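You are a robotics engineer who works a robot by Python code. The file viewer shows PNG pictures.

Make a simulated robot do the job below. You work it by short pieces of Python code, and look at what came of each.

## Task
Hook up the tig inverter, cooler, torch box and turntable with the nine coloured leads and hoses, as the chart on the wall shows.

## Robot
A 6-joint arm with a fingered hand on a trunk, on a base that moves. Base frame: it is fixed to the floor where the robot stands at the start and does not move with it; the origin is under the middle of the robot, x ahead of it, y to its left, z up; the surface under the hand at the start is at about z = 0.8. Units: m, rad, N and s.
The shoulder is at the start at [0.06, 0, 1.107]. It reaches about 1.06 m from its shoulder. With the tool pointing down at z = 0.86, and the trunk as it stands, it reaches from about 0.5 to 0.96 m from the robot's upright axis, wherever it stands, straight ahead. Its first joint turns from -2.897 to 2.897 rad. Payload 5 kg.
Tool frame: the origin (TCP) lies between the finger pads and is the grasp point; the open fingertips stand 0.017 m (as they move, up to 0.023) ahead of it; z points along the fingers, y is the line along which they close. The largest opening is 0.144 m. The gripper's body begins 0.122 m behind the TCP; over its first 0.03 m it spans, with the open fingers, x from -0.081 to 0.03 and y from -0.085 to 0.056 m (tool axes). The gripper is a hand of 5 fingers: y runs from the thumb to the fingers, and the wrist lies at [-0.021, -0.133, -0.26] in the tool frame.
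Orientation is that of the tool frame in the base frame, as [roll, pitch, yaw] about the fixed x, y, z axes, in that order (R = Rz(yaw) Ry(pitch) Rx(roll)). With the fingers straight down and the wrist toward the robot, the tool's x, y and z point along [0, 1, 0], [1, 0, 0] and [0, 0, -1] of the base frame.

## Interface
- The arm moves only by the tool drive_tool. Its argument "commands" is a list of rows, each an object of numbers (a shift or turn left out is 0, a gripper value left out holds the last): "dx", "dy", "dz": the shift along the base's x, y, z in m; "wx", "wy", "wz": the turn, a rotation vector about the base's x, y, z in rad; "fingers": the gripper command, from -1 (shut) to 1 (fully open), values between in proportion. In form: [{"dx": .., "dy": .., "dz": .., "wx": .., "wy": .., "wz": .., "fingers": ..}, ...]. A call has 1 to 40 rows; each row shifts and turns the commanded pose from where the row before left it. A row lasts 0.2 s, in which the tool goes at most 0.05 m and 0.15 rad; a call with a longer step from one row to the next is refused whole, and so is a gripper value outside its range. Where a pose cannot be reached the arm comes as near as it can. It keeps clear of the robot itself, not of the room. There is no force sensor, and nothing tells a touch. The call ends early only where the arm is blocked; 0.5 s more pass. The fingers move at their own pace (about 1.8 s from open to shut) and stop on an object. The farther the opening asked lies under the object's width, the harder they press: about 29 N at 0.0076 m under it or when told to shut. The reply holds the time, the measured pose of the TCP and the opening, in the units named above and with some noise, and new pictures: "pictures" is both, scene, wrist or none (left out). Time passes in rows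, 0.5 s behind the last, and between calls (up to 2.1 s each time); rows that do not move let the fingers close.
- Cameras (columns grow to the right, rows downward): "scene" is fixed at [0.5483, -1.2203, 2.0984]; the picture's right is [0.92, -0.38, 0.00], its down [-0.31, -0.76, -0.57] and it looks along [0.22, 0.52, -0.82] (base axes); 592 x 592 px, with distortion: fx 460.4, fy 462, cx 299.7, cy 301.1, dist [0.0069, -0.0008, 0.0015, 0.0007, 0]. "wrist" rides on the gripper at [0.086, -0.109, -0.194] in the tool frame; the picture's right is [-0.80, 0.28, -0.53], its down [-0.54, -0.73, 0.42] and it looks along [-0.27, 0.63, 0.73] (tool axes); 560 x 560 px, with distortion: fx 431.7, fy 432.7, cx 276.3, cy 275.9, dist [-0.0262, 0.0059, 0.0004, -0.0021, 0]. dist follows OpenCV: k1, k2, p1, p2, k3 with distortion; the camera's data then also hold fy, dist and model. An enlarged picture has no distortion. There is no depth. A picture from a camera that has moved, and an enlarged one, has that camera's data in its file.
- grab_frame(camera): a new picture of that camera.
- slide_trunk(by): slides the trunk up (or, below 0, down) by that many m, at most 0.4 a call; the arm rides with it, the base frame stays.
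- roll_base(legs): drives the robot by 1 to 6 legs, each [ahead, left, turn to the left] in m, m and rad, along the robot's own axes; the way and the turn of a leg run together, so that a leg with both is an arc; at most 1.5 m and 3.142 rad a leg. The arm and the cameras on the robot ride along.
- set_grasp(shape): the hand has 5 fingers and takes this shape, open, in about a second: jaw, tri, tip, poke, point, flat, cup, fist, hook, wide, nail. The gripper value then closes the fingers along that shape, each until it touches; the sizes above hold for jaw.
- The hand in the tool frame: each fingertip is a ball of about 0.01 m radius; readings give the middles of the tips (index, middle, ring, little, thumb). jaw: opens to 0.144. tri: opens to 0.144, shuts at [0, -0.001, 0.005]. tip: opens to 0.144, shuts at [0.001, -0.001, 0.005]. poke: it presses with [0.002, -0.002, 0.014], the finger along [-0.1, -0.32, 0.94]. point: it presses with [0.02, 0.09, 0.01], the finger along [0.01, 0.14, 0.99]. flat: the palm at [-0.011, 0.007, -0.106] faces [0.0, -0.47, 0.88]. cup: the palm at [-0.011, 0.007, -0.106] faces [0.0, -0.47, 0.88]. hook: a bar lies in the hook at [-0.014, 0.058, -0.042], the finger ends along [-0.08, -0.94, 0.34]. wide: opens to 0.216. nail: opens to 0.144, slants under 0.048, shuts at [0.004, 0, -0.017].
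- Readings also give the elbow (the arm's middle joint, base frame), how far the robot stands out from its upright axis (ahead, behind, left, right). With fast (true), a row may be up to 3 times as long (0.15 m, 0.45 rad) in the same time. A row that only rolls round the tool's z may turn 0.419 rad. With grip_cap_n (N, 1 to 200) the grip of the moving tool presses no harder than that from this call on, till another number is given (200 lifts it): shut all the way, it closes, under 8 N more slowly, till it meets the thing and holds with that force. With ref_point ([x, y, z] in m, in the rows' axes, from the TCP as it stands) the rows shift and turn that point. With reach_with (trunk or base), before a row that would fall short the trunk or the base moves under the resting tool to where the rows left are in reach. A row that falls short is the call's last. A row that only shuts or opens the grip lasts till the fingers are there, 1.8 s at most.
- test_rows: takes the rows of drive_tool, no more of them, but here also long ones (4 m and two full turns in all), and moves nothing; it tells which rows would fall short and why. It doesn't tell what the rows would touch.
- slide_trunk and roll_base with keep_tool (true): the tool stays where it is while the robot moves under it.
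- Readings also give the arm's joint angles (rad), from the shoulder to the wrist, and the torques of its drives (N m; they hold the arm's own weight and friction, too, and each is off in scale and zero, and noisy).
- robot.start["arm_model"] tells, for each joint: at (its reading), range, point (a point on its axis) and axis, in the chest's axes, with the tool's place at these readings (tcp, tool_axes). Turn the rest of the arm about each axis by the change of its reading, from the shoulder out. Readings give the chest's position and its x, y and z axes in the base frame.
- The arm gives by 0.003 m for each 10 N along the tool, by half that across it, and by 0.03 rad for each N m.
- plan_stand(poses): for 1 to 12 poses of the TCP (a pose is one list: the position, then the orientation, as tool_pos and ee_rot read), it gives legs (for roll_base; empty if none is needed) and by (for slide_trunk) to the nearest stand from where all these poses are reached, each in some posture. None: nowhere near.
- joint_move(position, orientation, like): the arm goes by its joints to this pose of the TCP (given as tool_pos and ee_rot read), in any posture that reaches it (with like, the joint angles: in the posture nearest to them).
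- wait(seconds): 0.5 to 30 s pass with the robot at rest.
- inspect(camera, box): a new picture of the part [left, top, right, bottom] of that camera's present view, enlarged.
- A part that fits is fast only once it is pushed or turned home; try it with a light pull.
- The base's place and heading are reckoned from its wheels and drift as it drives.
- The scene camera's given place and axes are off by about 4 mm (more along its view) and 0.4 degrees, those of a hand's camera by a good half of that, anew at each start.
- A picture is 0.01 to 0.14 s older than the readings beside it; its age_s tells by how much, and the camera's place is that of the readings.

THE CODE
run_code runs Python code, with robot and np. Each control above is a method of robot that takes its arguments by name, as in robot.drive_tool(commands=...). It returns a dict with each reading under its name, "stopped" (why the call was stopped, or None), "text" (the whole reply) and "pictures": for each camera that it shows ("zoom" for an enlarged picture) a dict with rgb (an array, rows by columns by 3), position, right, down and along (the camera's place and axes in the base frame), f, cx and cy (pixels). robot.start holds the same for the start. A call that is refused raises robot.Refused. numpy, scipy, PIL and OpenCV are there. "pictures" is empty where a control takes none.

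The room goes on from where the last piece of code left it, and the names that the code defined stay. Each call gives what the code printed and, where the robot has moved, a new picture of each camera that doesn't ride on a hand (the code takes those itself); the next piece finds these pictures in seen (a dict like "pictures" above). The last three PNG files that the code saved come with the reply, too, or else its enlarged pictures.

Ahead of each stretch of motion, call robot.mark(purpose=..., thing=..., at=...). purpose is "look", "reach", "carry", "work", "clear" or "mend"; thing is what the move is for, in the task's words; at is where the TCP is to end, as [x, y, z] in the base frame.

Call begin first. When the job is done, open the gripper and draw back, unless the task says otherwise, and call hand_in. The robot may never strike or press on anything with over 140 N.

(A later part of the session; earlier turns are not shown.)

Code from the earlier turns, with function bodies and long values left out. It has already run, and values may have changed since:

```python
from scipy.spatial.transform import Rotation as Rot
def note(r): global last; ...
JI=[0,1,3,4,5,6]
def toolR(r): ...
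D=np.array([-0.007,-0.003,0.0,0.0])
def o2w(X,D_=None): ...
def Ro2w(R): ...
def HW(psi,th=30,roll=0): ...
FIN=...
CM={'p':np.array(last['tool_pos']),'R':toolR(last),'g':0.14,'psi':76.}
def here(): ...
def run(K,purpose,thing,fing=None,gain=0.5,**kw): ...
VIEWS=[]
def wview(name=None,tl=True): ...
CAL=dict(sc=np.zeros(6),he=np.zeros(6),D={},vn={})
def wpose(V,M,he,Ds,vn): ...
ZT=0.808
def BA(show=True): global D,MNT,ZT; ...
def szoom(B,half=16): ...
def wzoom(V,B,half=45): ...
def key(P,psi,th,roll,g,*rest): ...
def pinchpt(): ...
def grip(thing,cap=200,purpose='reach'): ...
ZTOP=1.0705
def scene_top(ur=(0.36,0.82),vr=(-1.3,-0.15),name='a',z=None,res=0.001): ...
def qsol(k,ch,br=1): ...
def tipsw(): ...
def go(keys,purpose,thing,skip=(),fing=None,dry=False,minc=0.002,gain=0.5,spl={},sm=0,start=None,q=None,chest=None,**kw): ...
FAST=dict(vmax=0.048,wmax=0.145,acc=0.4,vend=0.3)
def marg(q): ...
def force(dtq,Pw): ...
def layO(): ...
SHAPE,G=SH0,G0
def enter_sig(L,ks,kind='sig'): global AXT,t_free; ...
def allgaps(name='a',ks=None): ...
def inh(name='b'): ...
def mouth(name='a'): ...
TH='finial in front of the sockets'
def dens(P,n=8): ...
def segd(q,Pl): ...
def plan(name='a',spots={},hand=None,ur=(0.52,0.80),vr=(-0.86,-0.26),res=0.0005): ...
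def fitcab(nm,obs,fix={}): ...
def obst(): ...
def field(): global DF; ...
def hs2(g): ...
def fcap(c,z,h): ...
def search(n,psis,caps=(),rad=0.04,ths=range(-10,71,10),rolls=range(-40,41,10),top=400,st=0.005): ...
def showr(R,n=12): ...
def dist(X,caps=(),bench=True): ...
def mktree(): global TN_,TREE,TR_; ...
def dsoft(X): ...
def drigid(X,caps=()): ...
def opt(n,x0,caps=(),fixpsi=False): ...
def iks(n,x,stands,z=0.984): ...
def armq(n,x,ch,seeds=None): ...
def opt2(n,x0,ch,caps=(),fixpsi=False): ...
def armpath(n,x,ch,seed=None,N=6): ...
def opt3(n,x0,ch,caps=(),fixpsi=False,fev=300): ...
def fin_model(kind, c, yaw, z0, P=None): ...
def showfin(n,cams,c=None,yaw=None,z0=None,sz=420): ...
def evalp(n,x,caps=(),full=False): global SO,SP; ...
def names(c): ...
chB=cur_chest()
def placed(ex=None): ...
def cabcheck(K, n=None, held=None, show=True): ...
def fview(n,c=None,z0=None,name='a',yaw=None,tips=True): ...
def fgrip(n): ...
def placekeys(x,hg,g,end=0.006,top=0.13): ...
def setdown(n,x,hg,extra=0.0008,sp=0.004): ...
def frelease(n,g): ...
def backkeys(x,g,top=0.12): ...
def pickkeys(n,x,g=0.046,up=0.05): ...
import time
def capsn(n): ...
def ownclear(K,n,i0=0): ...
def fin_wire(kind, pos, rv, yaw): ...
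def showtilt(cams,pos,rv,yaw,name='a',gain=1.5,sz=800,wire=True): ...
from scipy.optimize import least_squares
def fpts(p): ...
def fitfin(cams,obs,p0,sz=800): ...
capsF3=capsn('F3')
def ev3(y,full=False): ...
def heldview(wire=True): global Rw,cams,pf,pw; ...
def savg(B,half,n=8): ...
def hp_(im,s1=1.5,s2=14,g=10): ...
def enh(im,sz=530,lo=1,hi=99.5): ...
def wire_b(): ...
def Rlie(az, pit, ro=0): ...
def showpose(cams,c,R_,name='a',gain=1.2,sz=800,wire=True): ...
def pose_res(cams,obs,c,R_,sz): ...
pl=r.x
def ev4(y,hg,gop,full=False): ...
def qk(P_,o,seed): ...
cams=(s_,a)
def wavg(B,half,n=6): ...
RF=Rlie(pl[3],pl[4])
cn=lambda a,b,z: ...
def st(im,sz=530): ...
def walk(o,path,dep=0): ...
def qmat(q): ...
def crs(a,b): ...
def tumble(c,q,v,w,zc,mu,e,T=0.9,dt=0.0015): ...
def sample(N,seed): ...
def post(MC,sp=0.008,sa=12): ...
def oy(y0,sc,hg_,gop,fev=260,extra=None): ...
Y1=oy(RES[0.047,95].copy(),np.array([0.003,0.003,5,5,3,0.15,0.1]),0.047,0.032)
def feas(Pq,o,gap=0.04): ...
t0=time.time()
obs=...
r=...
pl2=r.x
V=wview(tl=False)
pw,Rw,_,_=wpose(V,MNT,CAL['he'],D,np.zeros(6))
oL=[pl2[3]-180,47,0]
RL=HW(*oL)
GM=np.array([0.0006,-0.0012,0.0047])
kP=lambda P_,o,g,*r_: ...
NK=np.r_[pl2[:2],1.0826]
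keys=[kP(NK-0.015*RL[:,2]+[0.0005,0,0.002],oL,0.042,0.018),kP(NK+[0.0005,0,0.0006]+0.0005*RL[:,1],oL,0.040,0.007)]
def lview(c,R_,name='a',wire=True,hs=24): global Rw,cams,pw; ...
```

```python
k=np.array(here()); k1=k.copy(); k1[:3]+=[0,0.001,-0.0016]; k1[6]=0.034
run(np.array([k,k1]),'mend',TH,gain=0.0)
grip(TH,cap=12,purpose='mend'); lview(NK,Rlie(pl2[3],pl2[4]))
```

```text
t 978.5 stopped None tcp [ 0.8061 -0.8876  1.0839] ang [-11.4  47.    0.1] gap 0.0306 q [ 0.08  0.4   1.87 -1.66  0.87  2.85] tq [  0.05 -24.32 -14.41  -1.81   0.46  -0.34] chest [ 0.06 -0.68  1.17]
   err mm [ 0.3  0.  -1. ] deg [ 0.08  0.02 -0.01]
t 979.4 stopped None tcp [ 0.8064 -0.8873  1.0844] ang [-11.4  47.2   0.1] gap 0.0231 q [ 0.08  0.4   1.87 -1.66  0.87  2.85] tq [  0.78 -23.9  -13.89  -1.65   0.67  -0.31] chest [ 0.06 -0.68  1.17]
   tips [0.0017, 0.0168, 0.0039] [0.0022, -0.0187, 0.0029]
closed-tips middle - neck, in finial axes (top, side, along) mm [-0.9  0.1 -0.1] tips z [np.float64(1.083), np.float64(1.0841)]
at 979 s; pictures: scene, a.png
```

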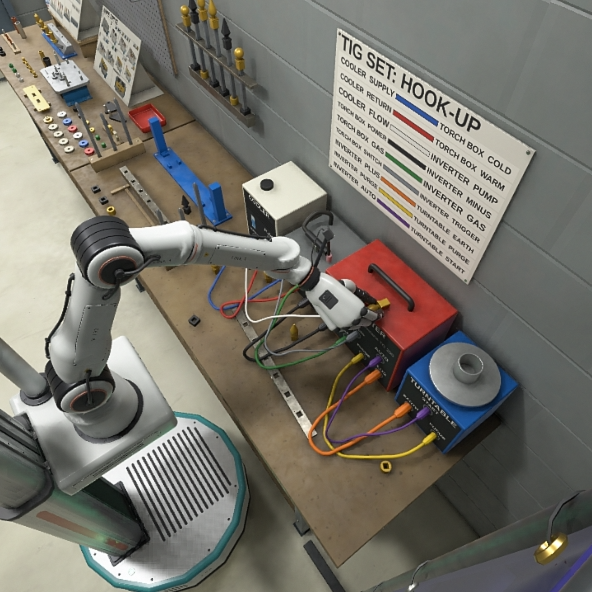

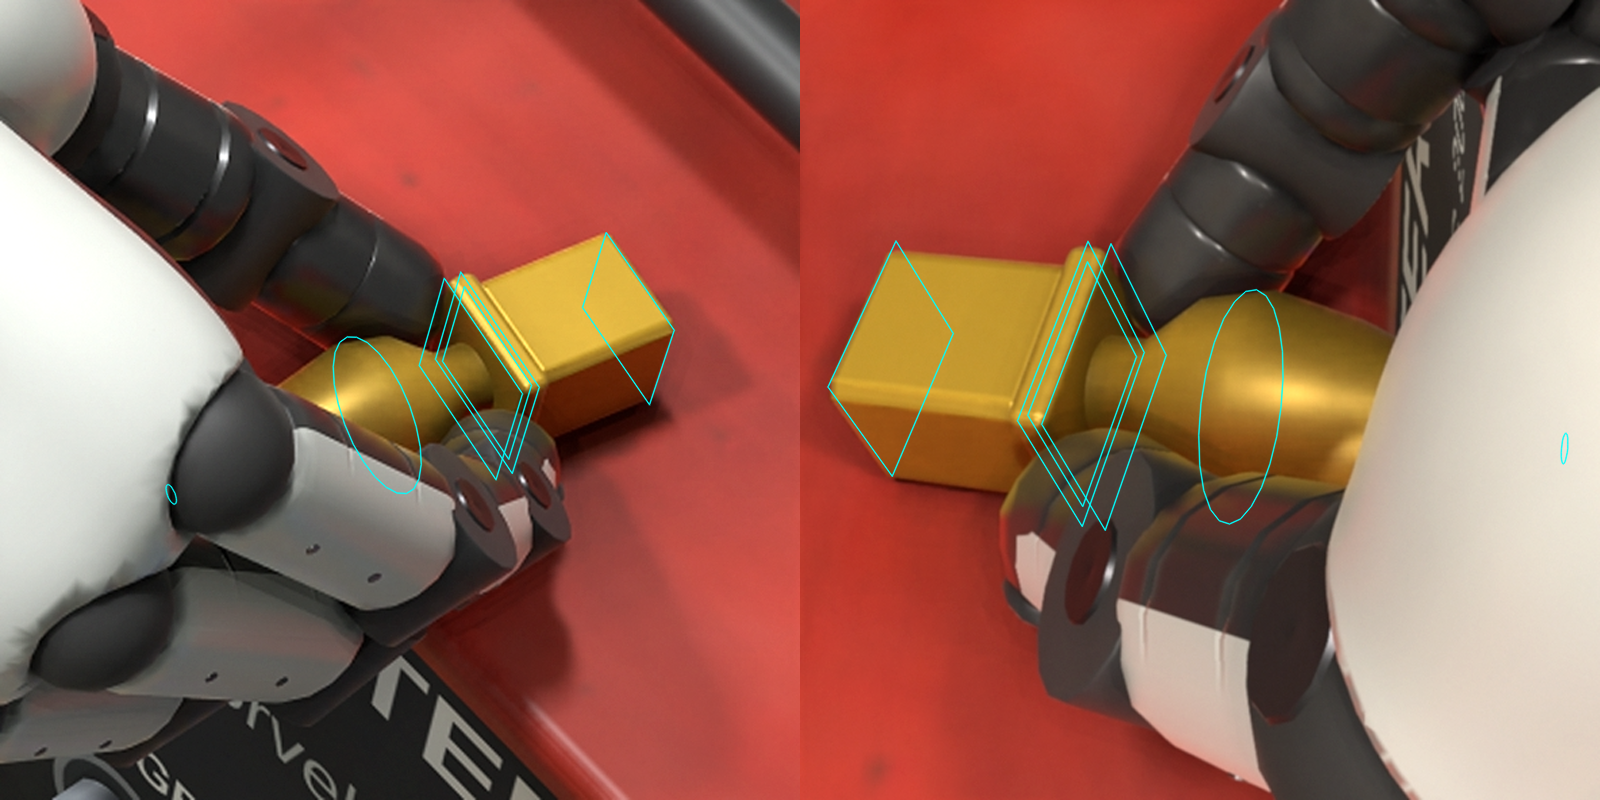

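```python
RFn=Rlie(pl2[3],pl2[4]); Rrel=Rw.T@RFn; crel=Rw.T@(NK-pw); g=CM['g']; k=np.array(here()); k1=k.copy(); k1[:3]+=[0.0,0,0.015]
go([list(k1)+[0.007]],'mend',TH,skip=['F3'],fing='hold',minc=-0.002,spl=dict(acc=0.25,vend=0.1))
def hview(name='a',wire=True,hs=24):
    global cF,RF
    R_=Ro2w(toolR(last)); V=wview(tl=False); p_,R_,_,_=wpose(V,MNT,CAL['he'],D,np.zeros(6)); VIEWS.pop(); cF=p_+R_@crel; RF=R_@Rrel; lview(cF,RF,name,wire,hs)
    print('foot',(cF-0.0345*RF[:,2]).round(4),'axis',RF[:,2].round(3),'top face az %.1f'%np.degrees(np.arctan2(RF[1,0],RF[0,0])),'tips',last['fingertips'][0],last['fingertips'][4])
hview()
```

```text
rows 3 ikerr 0.0000@0 dqmax 0.02 qmin [ 0.08  0.37  1.86 -1.66  0.87  2.8 ] qmax [ 0.08  0.4   1.87 -1.63  0.88  2.85] qend [ 0.08  0.37  1.86 -1.63  0.88  2.8 ]
   near: inv 0.001(itip@0)
t 980.5 stopped None tcp [ 0.8059 -0.8886  1.0993] ang [-11.5  47.   -0.1] gap 0.0173 q [ 0.08  0.38  1.86 -1.63  0.87  2.8 ] tq [ -0.16 -25.48 -15.77  -2.26   0.34  -0.04] chest [ 0.061 -0.68   1.17 ]
   err mm [ 0.1 -1.  -0.6] deg [-0.04  0.05 -0.09]
closed-tips middle - neck, in finial axes (top, side, along) mm [-0.9  0.1 -0.1] tips z [np.float64(1.0955), np.float64(1.0967)]
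foot [ 0.8433 -0.8943  1.0959] axis [-0.979  0.198  0.037] top face az -9.1 tips [0.0012, 0.0184, 0.0064] [0.0006, -0.0188, 0.004]
at 980 s; pictures: scene, a.png
```

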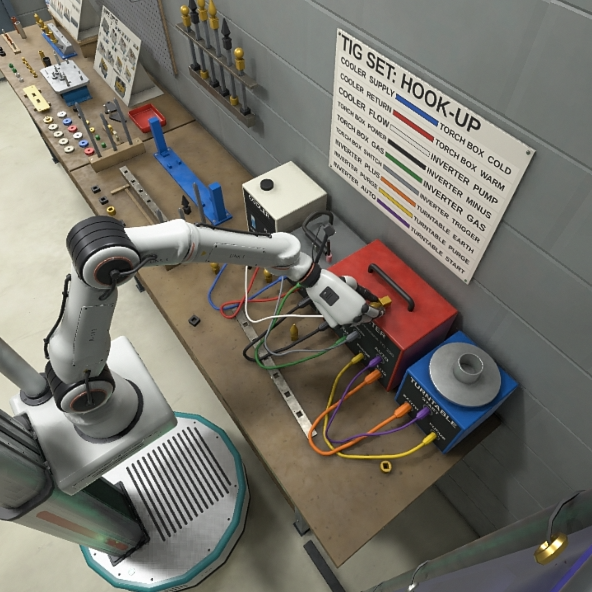

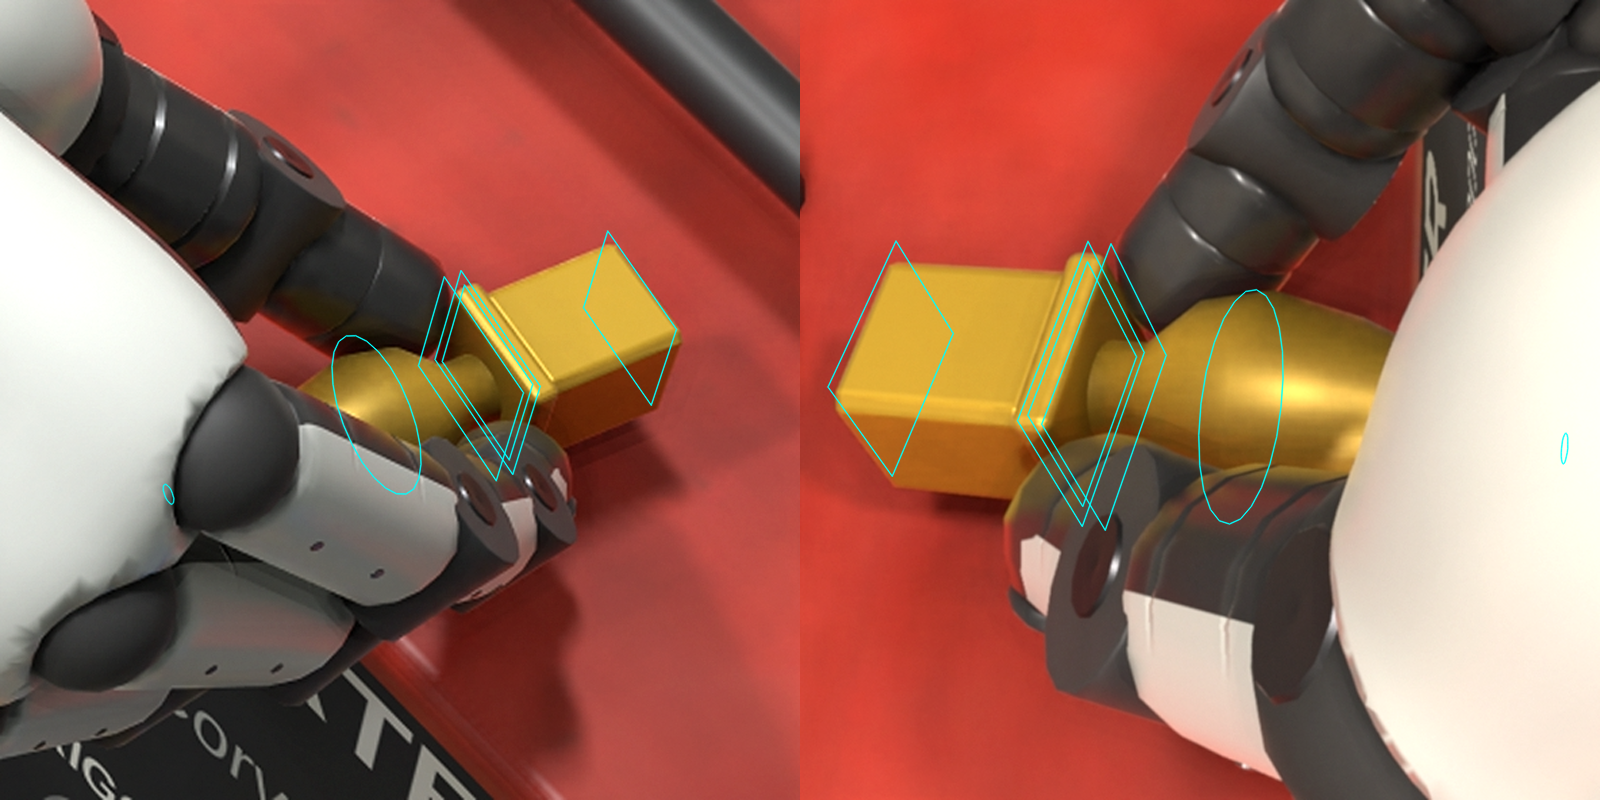

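```python
SP3=np.array([0.47,-0.86]); g=0.019
# hand tilt that stands the finial upright
ths=np.linspace(-55,-30,251); th1=ths[np.argmax([(HW(40,t,0)@Rrel)[2,2] for t in ths])]; o1=[40,th1,0]; print(th1,(HW(*o1)@Rrel).round(3))
kC=lambda P_,o,*r_: list(np.array(P_)-HW(*o)@crel)+list(o)+[g]+list(r_)
keys=[kC([0.785,-0.885,1.125],[-10,42,0],0.025),kC([0.66,-0.875,1.10],[2,14,0],0.04),kC([0.52,-0.863,0.99],[27,-25,0],0.04),kC(np.r_[SP3,ZT+0.0345+0.055],o1,0.035),kC(np.r_[SP3,ZT+0.0345+0.014],o1,0.014)]
K=go(keys,'mend',TH,skip=['F3'],fing='hold',spl=dict(acc=0.25,vend=0.1),dry=True); cabcheck(K,'F3')
for k,q in zip(K,go.Q): print((k[:3]+HW(*k[3:6])@crel).round(3),k[3:6].round(0),q.round(2))
```

```text
-40.8 [[ 0.765 -0.644  0.001]
 [ 0.644  0.765 -0.   ]
 [-0.001  0.001  1.   ]]
rows 21 ikerr 0.0000@5 dqmax 0.20 qmin [-0.05  0.11  1.86 -1.63  0.88  1.22] qmax [ 0.15  0.58  2.29 -1.07  1.17  2.8 ] qend [-0.05  0.58  2.26 -1.6   1.14  1.51]
   near: inv 0.016(itip@0)
   cables: soft 67.9 (cam white@21), rigid 15.9 (itip @0)
[ 0.81  -0.888  1.098] [-11.  47.  -0.] [ 0.08  0.37  1.86 -1.63  0.88  2.8 ]
[ 0.8   -0.887  1.108] [-11.  45.  -0.] [ 0.08  0.33  1.87 -1.57  0.88  2.7 ]
[ 0.783 -0.885  1.122] [-10.  42.  -0.] [ 0.09  0.28  1.88 -1.46  0.88  2.54]
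[ 0.761 -0.883  1.12 ] [-8. 37.  0.] [ 0.1   0.23  1.9  -1.36  0.88  2.36]
[ 0.734 -0.881  1.115] [-5. 31.  0.] [ 0.12  0.19  1.93 -1.25  0.9   2.16]
[ 0.707 -0.879  1.109] [-2. 25.  0.] [ 0.13  0.15  1.95 -1.17  0.93  1.97]
[ 0.681 -0.877  1.101] [ 0. 19.  0.] [ 0.15  0.13  1.96 -1.11  0.97  1.8 ]
[ 0.657 -0.875  1.091] [ 3. 13.  0.] [ 0.15  0.12  1.98 -1.08  1.01  1.66]
[ 0.635 -0.873  1.078] [7. 7. 0.] [ 0.15  0.11  2.   -1.07  1.05  1.53]
[ 0.614 -0.871  1.064] [10.  1.  0.] [ 0.15  0.12  2.02 -1.08  1.08  1.43]
[ 0.594 -0.869  1.048] [14. -4.  0.] [ 0.14  0.13  2.05 -1.1   1.1   1.36]
[ 0.574 -0.867  1.032] [ 17. -10.   0.] [ 0.13  0.14  2.08 -1.14  1.12  1.29]
[ 0.554 -0.866  1.016] [ 21. -16.   0.] [ 0.11  0.16  2.11 -1.18  1.15  1.25]
[ 0.534 -0.864  0.999] [ 25. -21.   0.] [ 0.08  0.19  2.15 -1.24  1.17  1.22]
[ 0.517 -0.863  0.977] [ 28. -26.   0.] [ 0.05  0.23  2.19 -1.3   1.17  1.23]
[ 0.502 -0.862  0.952] [ 32. -31.   0.] [ 0.02  0.28  2.23 -1.37  1.17  1.26]
[ 0.487 -0.861  0.924] [ 35. -35.   0.] [-0.01  0.35  2.26 -1.45  1.17  1.31]
[ 0.476 -0.86   0.901] [ 38. -39.   0.] [-0.04  0.42  2.28 -1.51  1.17  1.37]
[ 0.471 -0.86   0.885] [ 40. -40.   0.] [-0.05  0.47  2.29 -1.55  1.17  1.41]
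[ 0.47  -0.86   0.872] [ 40. -41.   0.] [-0.05  0.51  2.28 -1.57  1.16  1.44]
[ 0.47  -0.86   0.858] [ 40. -41.   0.] [-0.05  0.55  2.27 -1.59  1.15  1.48]
[ 0.47  -0.86   0.848] [ 40. -41.   0.] [-0.05  0.58  2.26 -1.6   1.14  1.51]
at 980 s; pictures: none, as the robot has not moved
```

```python
go(keys,'mend',TH,skip=['F3'],fing='hold',spl=dict(acc=0.25,vend=0.1)); t_free=np.array(last['joint torques'])[JI]; hview(hs=15)
```

```text
rows 21 ikerr 0.0000@5 dqmax 0.20 qmin [-0.05  0.11  1.86 -1.63  0.88  1.22] qmax [ 0.15  0.58  2.29 -1.07  1.17  2.8 ] qend [-0.05  0.58  2.26 -1.6   1.14  1.51]
   near: inv 0.016(itip@0)
t 985.2 stopped None tcp [ 0.4711 -0.8573  0.8515] ang [ 39.7 -40.6   0.3] gap 0.0174 q [-0.05  0.58  2.26 -1.59  1.14  1.5 ] tq [  0.05 -21.31  -6.57  -1.04   1.84   0.17] chest [ 0.06 -0.68  1.17]
   err mm [-0.9  2.5 -0.7] deg [ 0.33  0.05 -0.34]
closed-tips middle - neck, in finial axes (top, side, along) mm [-0.9  0.1 -0.1] tips z [np.float64(0.8475), np.float64(0.8477)]
foot [ 0.4685 -0.8581  0.814 ] axis [ 0.001 -0.005  1.   ] top face az 39.8 tips [0.0017, 0.0176, 0.0048] [0.0024, -0.0175, 0.004]
at 985 s; pictures: scene, a.png
```

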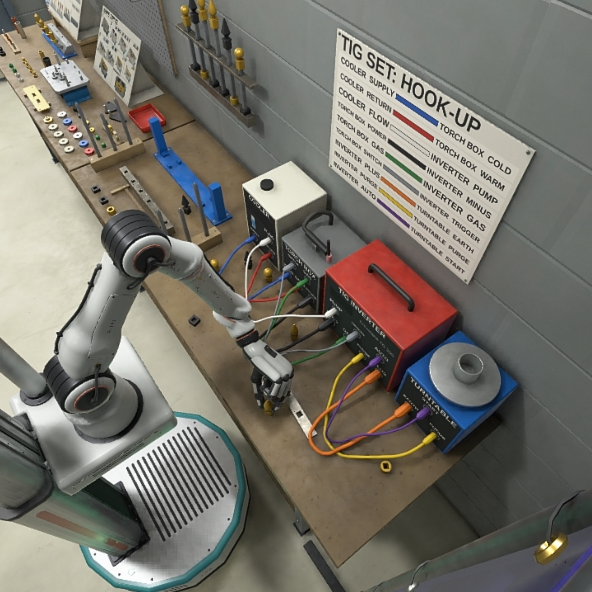

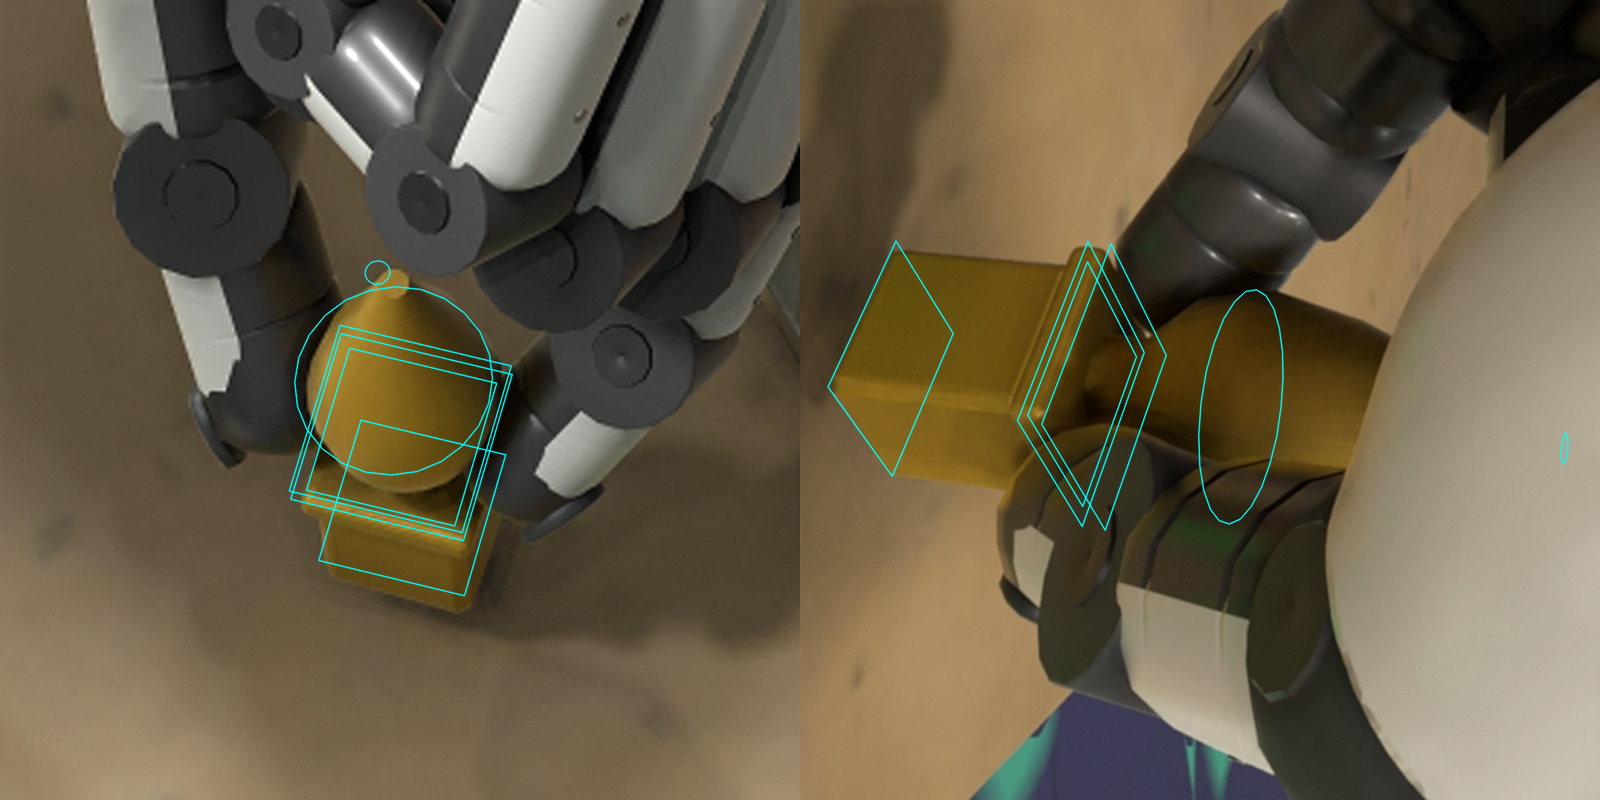

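```python
k=np.array(here()); k1=k.copy(); h=(o2w(last['tool_pos'])+Ro2w(toolR(last))@crel)[2]-0.0345-ZT; print(h); k1[2]=k[2]-(0.5*h+0.5*((k[:3]+HW(*k[3:6])@crel)[2]-0.0345-ZT))-0.001
go([list(k1)+[0.005]],'mend',TH,skip=['F3'],fing='hold',gain=0,spl=dict(acc=0.25,vend=0.05)); print(force(np.array(last['joint torques'])[JI]-t_free,pinchpt())[:2]); hview(hs=15)
```

```text
0.013295996497616702
rows 3 ikerr 0.0000@0 dqmax 0.01 qmin [-0.05  0.58  2.25 -1.61  1.13  1.51] qmax [-0.05  0.62  2.26 -1.59  1.14  1.54] qend [-0.05  0.62  2.25 -1.61  1.13  1.54]
   near: 
t 986.3 stopped None tcp [ 0.4719 -0.8591  0.8385] ang [ 40.  -40.7   0. ] gap 0.0185 q [-0.05  0.62  2.25 -1.61  1.13  1.54] tq [ -0.46 -19.94  -5.8   -0.57   1.03   0.32] chest [ 0.06 -0.68  1.17]
   err mm [ 0.3 -0.6  1.1] deg [-0.07 -0.1   0.17]
(array([ 0.4, -1.8,  4.5]), array([0.4, 1.1, 1.1]))
closed-tips middle - neck, in finial axes (top, side, along) mm [-0.9  0.1 -0.1] tips z [np.float64(0.8337), np.float64(0.8343)]
foot [ 0.4695 -0.8589  0.7999] axis [ 0.    -0.002  1.   ] top face az 40.1 tips [0.0012, 0.0166, 0.0049] [0.0015, -0.0195, 0.0039]
at 986 s; pictures: scene, a.png
```

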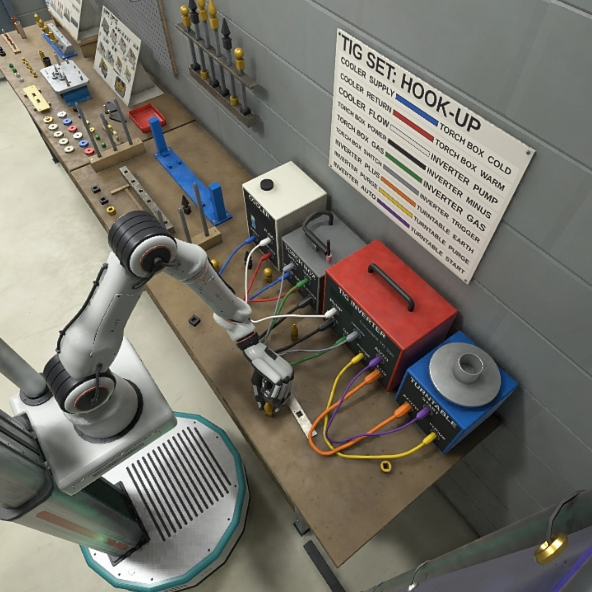

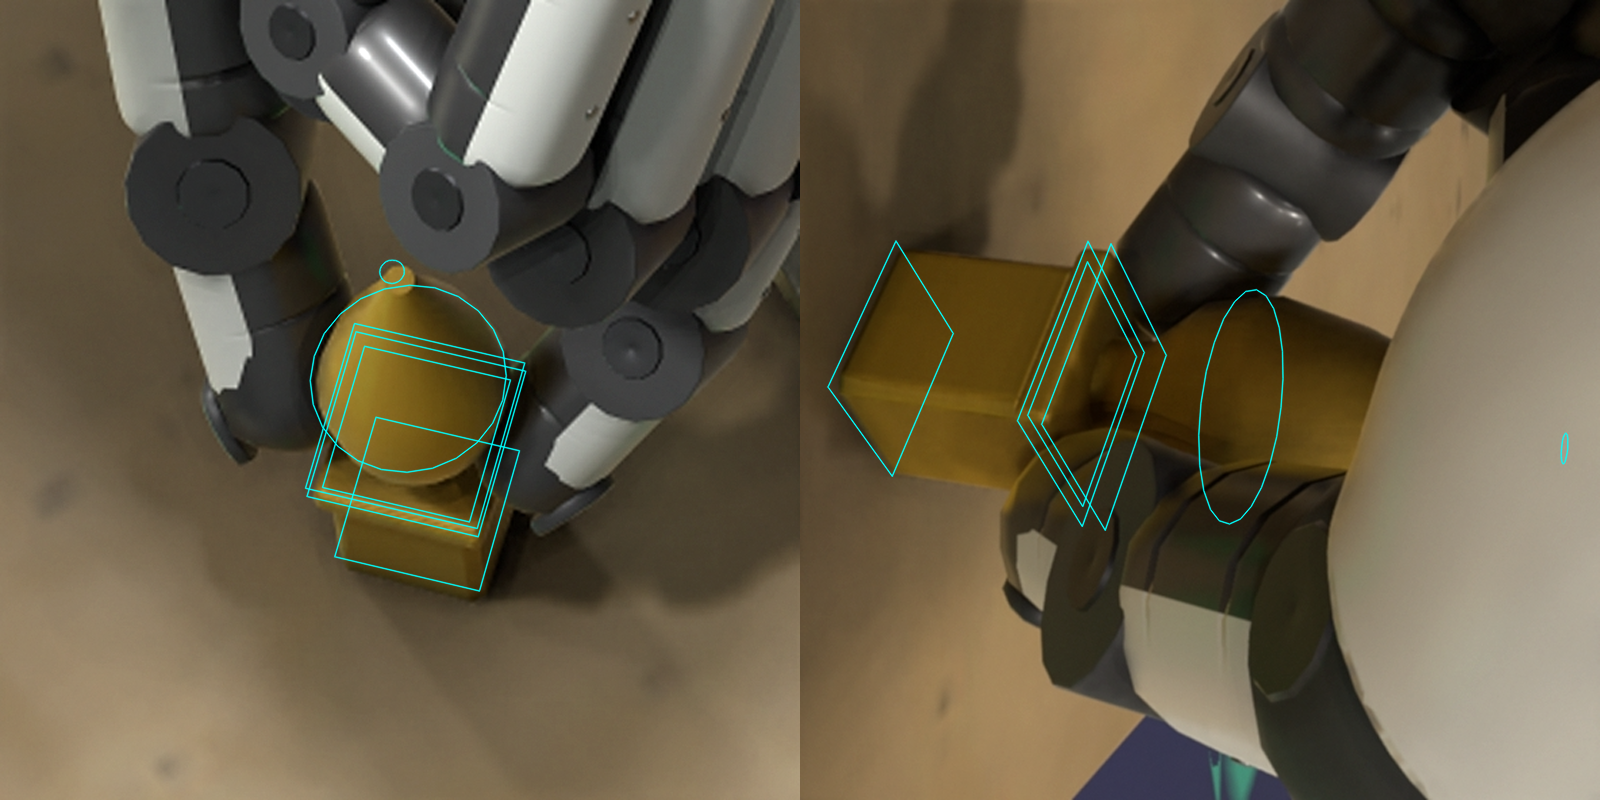

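```python
FIN['F3']=[0.4695,-0.8599,ZT,0.084]; YAW3=40
o3=list(Y1[2:5]); o2=[o3[0]-177,o3[1],-6.0]; Pq=np.r_[FIN['F3'][:2],ZT+0.0465]; R2_=HW(*o2)
k=np.array(here()); k1=k.copy(); k1[2]+=0.001; k1[6]=0.052
keys=[kP(Pq+[0,0,0.004],[10,-40,-1],0.056),kP(Pq+[0,0,0.004],[-50,-38,-4],0.056),kP(Pq+0.001*R2_[:,1],o2,0.044,0.02)]
K=go(keys,'mend',TH,skip=['F3'],dry=True,start=k1,spl=FAST); cabcheck(K,'F3'); ownclear(K,'F3'); print(go.Q[::3].round(2))
```

```text
rows 22 ikerr 0.0000@3 dqmax 0.09 qmin [-0.05  0.62  1.5  -1.61  1.13  1.34] qmax [ 0.53  0.94  2.25 -0.71  2.04  1.62] qend [ 0.53  0.94  1.5  -0.71  2.04  1.62]
   near: P_i_trigger 0.024(cam@10)
   cables: soft 3.1 (cam grey@9), rigid 23.5 (cam @10)
F3 0.0:11.0 ttip z25; 0.5:11.3 ttip z25; 1.0:11.6 ttip z25; 1.5:12.3 ttip z25; 2.0:13.0 ttip z46; 2.5:12.8 ttip z46; 3.0:12.8 ttip z46; 3.5:12.9 ttip z46; 4.0:13.1 ttip z46; 4.5:13.2 ttip z46; 5.0:13.4 ttip z46; 5.5:13.5 ttip z46; 6.0:13.6 ttip z46; 6.5:13.6 ttip z46; 7.0:13.6 ttip z46; 7.5:13.6 ttip z46; 8.0:13.6 ttip z46; 8.5:13.6 ttip z46; 9.0:13.5 ttip z46; 9.5:13.5 ttip z46; 10.0:13.4 ttip z46; 10.5:13.3 ttip z46; 11.0:13.2 ttip z46; 11.5:12.9 ttip z46; 12.0:12.6 ttip z46; 12.5:12.4 ttip z46; 13.0:12.2 ttip z46; 13.5:12.0 ttip z46; 14.0:11.7 ttip z46; 14.5:11.5 ttip z46; 15.0:11.2 ttip z46; 15.5:10.9 ttip z46; 16.0:10.6 ttip z46; 16.5:10.2 ttip z46; 17.0:9.9 ttip z46; 17.5:9.5 ttip z46; 18.0:9.1 ttip z46; 18.5:8.7 ttip z46; 19.0:8.4 ttip z46; 19.5:8.0 ttip z46; 20.0:7.6 ttip z46; 20.5:7.2 ttip z46; 21.0:6.9 ttip z46; 21.5:6.5 ttip z46; 22.0:6.2 ttip z46
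[[-0.05  0.62  2.25 -1.61  1.13  1.54]
 [-0.    0.67  2.09 -1.38  1.28  1.42]
 [ 0.1   0.75  1.87 -1.19  1.53  1.35]
 [ 0.22  0.84  1.69 -1.06  1.75  1.35]
 [ 0.34  0.9   1.57 -0.95  1.92  1.41]
 [ 0.39  0.92  1.53 -0.88  1.98  1.46]
 [ 0.45  0.94  1.51 -0.82  2.02  1.52]
 [ 0.51  0.94  1.5  -0.74  2.04  1.59]]
at 986 s; pictures: none, as the robot has not moved
```

```python
keys=[kP(Pq+[0,0,0.004],[10,-31,-1],0.056),kP(Pq+[0,0,0.004],[-45,-29,-4],0.056),kP(Pq+0.001*R2_[:,1],o2,0.044,0.02)]
K=go(keys,'mend',TH,skip=['F3'],dry=True,start=k1,spl=FAST); b=cabcheck(K,'F3'); assert b['soft'][0]>0.012
run(np.array([k,k1,k1,k1]),'mend',TH,gain=0.3); tipsw()
go(keys,'mend',TH,skip=['F3'],spl=FAST)
Rz_=lambda a: Rot.from_euler('z',a,degrees=True).as_matrix()
lview(np.r_[FIN['F3'][:2],ZT+0.0345],Rz_(40),hs=15)
```

```text
rows 23 ikerr 0.0000@6 dqmax 0.09 qmin [-0.05  0.61  1.5  -1.61  1.13  1.52] qmax [ 0.53  0.94  2.25 -0.71  2.04  1.62] qend [ 0.53  0.94  1.5  -0.71  2.04  1.62]
   near: 
   cables: soft 34.7 (cam grey@10), rigid 49.9 (cam @10)
t 988.1 stopped None tcp [ 0.473  -0.8591  0.8383] ang [ 40.  -40.8   0.1] gap 0.0555 q [-0.05  0.62  2.25 -1.61  1.13  1.54] tq [ -0.01 -21.28  -6.43  -0.83   2.02   0.12] chest [ 0.06 -0.68  1.17]
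   err mm [ 1.5 -0.6 -0.1] deg [-0.08  0.04  0.21]
   tips world [array([ 0.4943, -0.8896,  0.8339]), array([ 0.4465, -0.8317,  0.8346])] [0.0003, 0.0371, 0.0055] [0.0005, -0.038, 0.0046]
rows 23 ikerr 0.0000@6 dqmax 0.09 qmin [-0.05  0.6   1.51 -1.61  1.13  1.52] qmax [ 0.53  0.94  2.25 -0.71  2.04  1.62] qend [ 0.53  0.94  1.51 -0.71  2.04  1.62]
   near: 
t 993.7 stopped None tcp [ 0.4674 -0.862   0.8512] ang [-82.  -37.4  -6.6] gap 0.0454 q [ 0.52  0.95  1.5  -0.72  2.05  1.61] tq [  0.05 -28.43  -8.58  -0.13   1.83   0.17] chest [ 0.06 -0.68  1.17]
   err mm [-0.6  0.5  0.5] deg [-0.    0.56  0.09]
closed-tips middle - neck, in finial axes (top, side, along) mm [-1.6  0.6 11.6] tips z [np.float64(0.8498), np.float64(0.8428)]
at 994 s; pictures: scene, a.png
```

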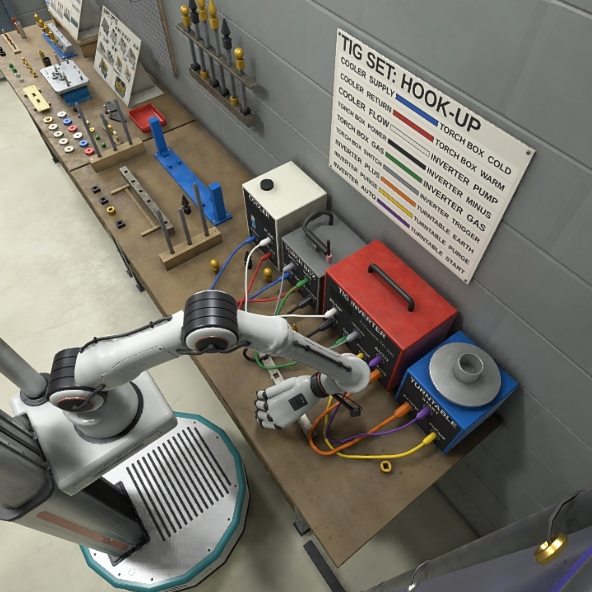

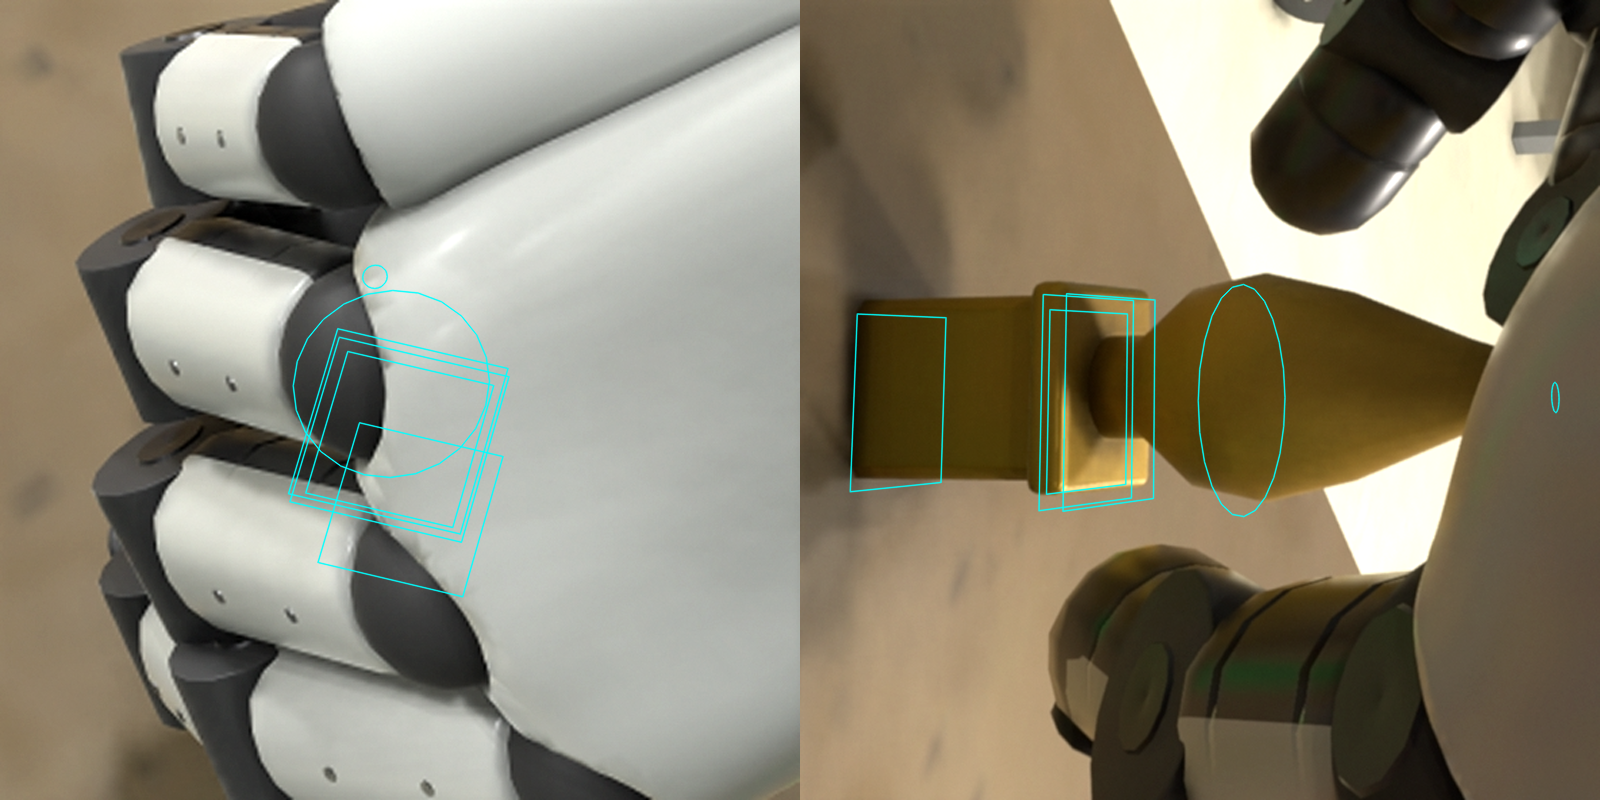

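```python
FIN['F3'][:2]=[0.4674,-0.8598]
k=np.array(here()); k1=k.copy(); k1[:3]+=[-0.0003,0.0006,-0.0006]; k1[6]=0.036
run(np.array([k,k1]),'mend',TH,gain=0.0)
grip(TH,cap=6,purpose='mend'); c3=np.r_[FIN['F3'][:2],ZT+0.0345]; lview(c3,Rz_(40),hs=15); Rrel=Rw.T@Rz_(40); crel=Rw.T@(c3-pw); a_grip=cams[1]
```

```text
t 995.0 stopped None tcp [ 0.4686 -0.8618  0.8504] ang [-82.  -37.4  -6.6] gap 0.0336 q [ 0.52  0.95  1.5  -0.72  2.05  1.61] tq [ -0.34 -28.76  -9.24  -0.25   1.94   0.16] chest [ 0.06 -0.68  1.17]
   err mm [ 1.2 -0.2  0. ] deg [-0.    0.28  0.05]
t 996.5 stopped None tcp [ 0.4686 -0.8618  0.8503] ang [-82.  -37.4  -6.6] gap 0.0202 q [ 0.52  0.95  1.5  -0.72  2.05  1.61] tq [  0.24 -28.76  -8.74  -0.18   2.01   0.12] chest [ 0.06 -0.68  1.17]
   tips [0.0013, 0.0181, 0.006] [0.0004, -0.023, 0.0044]
closed-tips middle - neck, in finial axes (top, side, along) mm [ 1.  -0.1 11.4] tips z [np.float64(0.8466), np.float64(0.8437)]
at 997 s; pictures: scene, a.png
```

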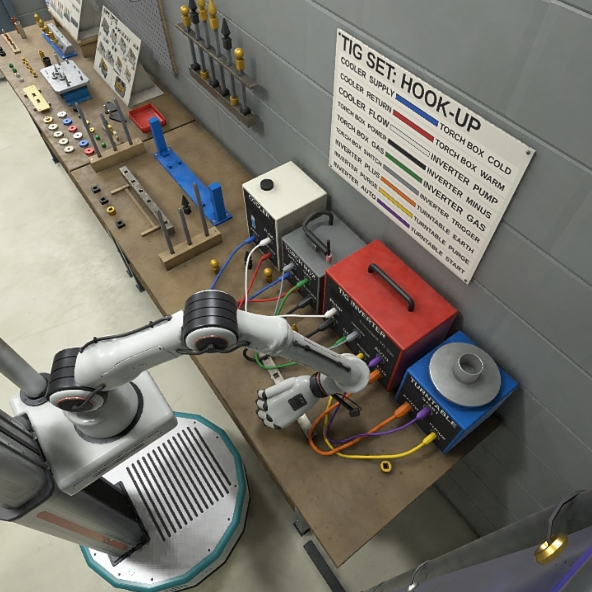

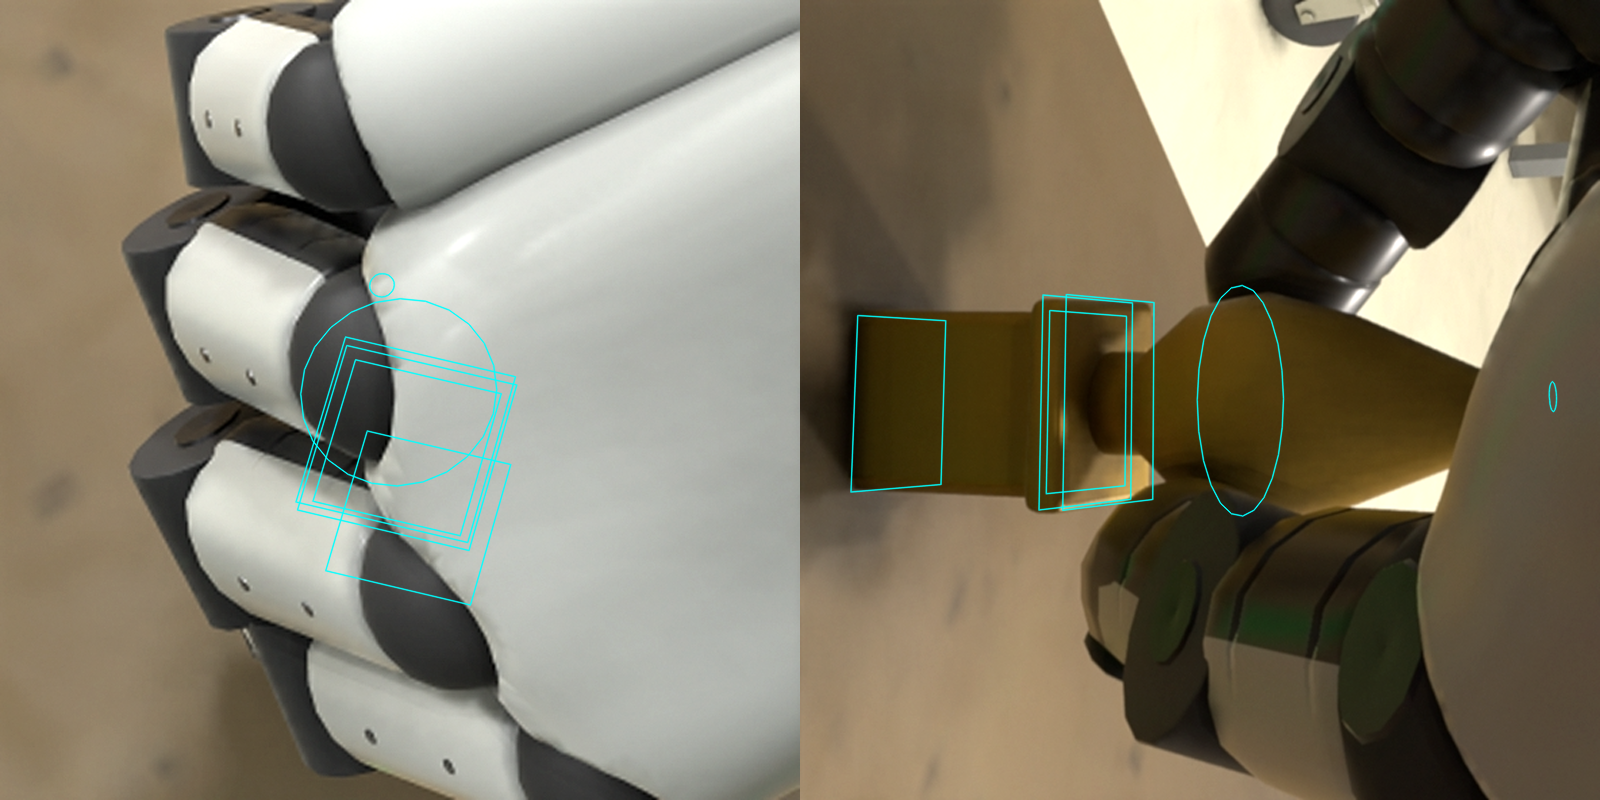

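```python
k=np.array(here()); k1=k.copy(); k1[2]+=0.010
go([list(k1)+[0.005]],'carry',TH,skip=['F3'],fing='hold',spl=dict(acc=0.25,vend=0.1)); hview(hs=15)
```

```text
rows 3 ikerr 0.0000@2 dqmax 0.01 qmin [ 0.53  0.92  1.5  -0.72  2.04  1.61] qmax [ 0.53  0.94  1.51 -0.71  2.06  1.62] qend [ 0.53  0.92  1.51 -0.72  2.06  1.61]
   near: 
t 997.6 stopped None tcp [ 0.4664 -0.8628  0.8603] ang [-82.  -37.4  -6.5] gap 0.0204 q [ 0.52  0.92  1.51 -0.72  2.06  1.6 ] tq [  0.03 -28.4   -8.87  -0.15   1.97   0.09] chest [ 0.06 -0.68  1.17]
   err mm [-1.  -1.2 -0.1] deg [0.   0.19 0.04]
closed-tips middle - neck, in finial axes (top, side, along) mm [ 1.  -0.1 11.4] tips z [np.float64(0.8564), np.float64(0.8536)]
foot [ 0.4666 -0.8601  0.8098] axis [-0.001  0.     1.   ] top face az 40.0 tips [0.0013, 0.0181, 0.006] [0.0004, -0.023, 0.0044]
at 998 s; pictures: scene, a.png
```

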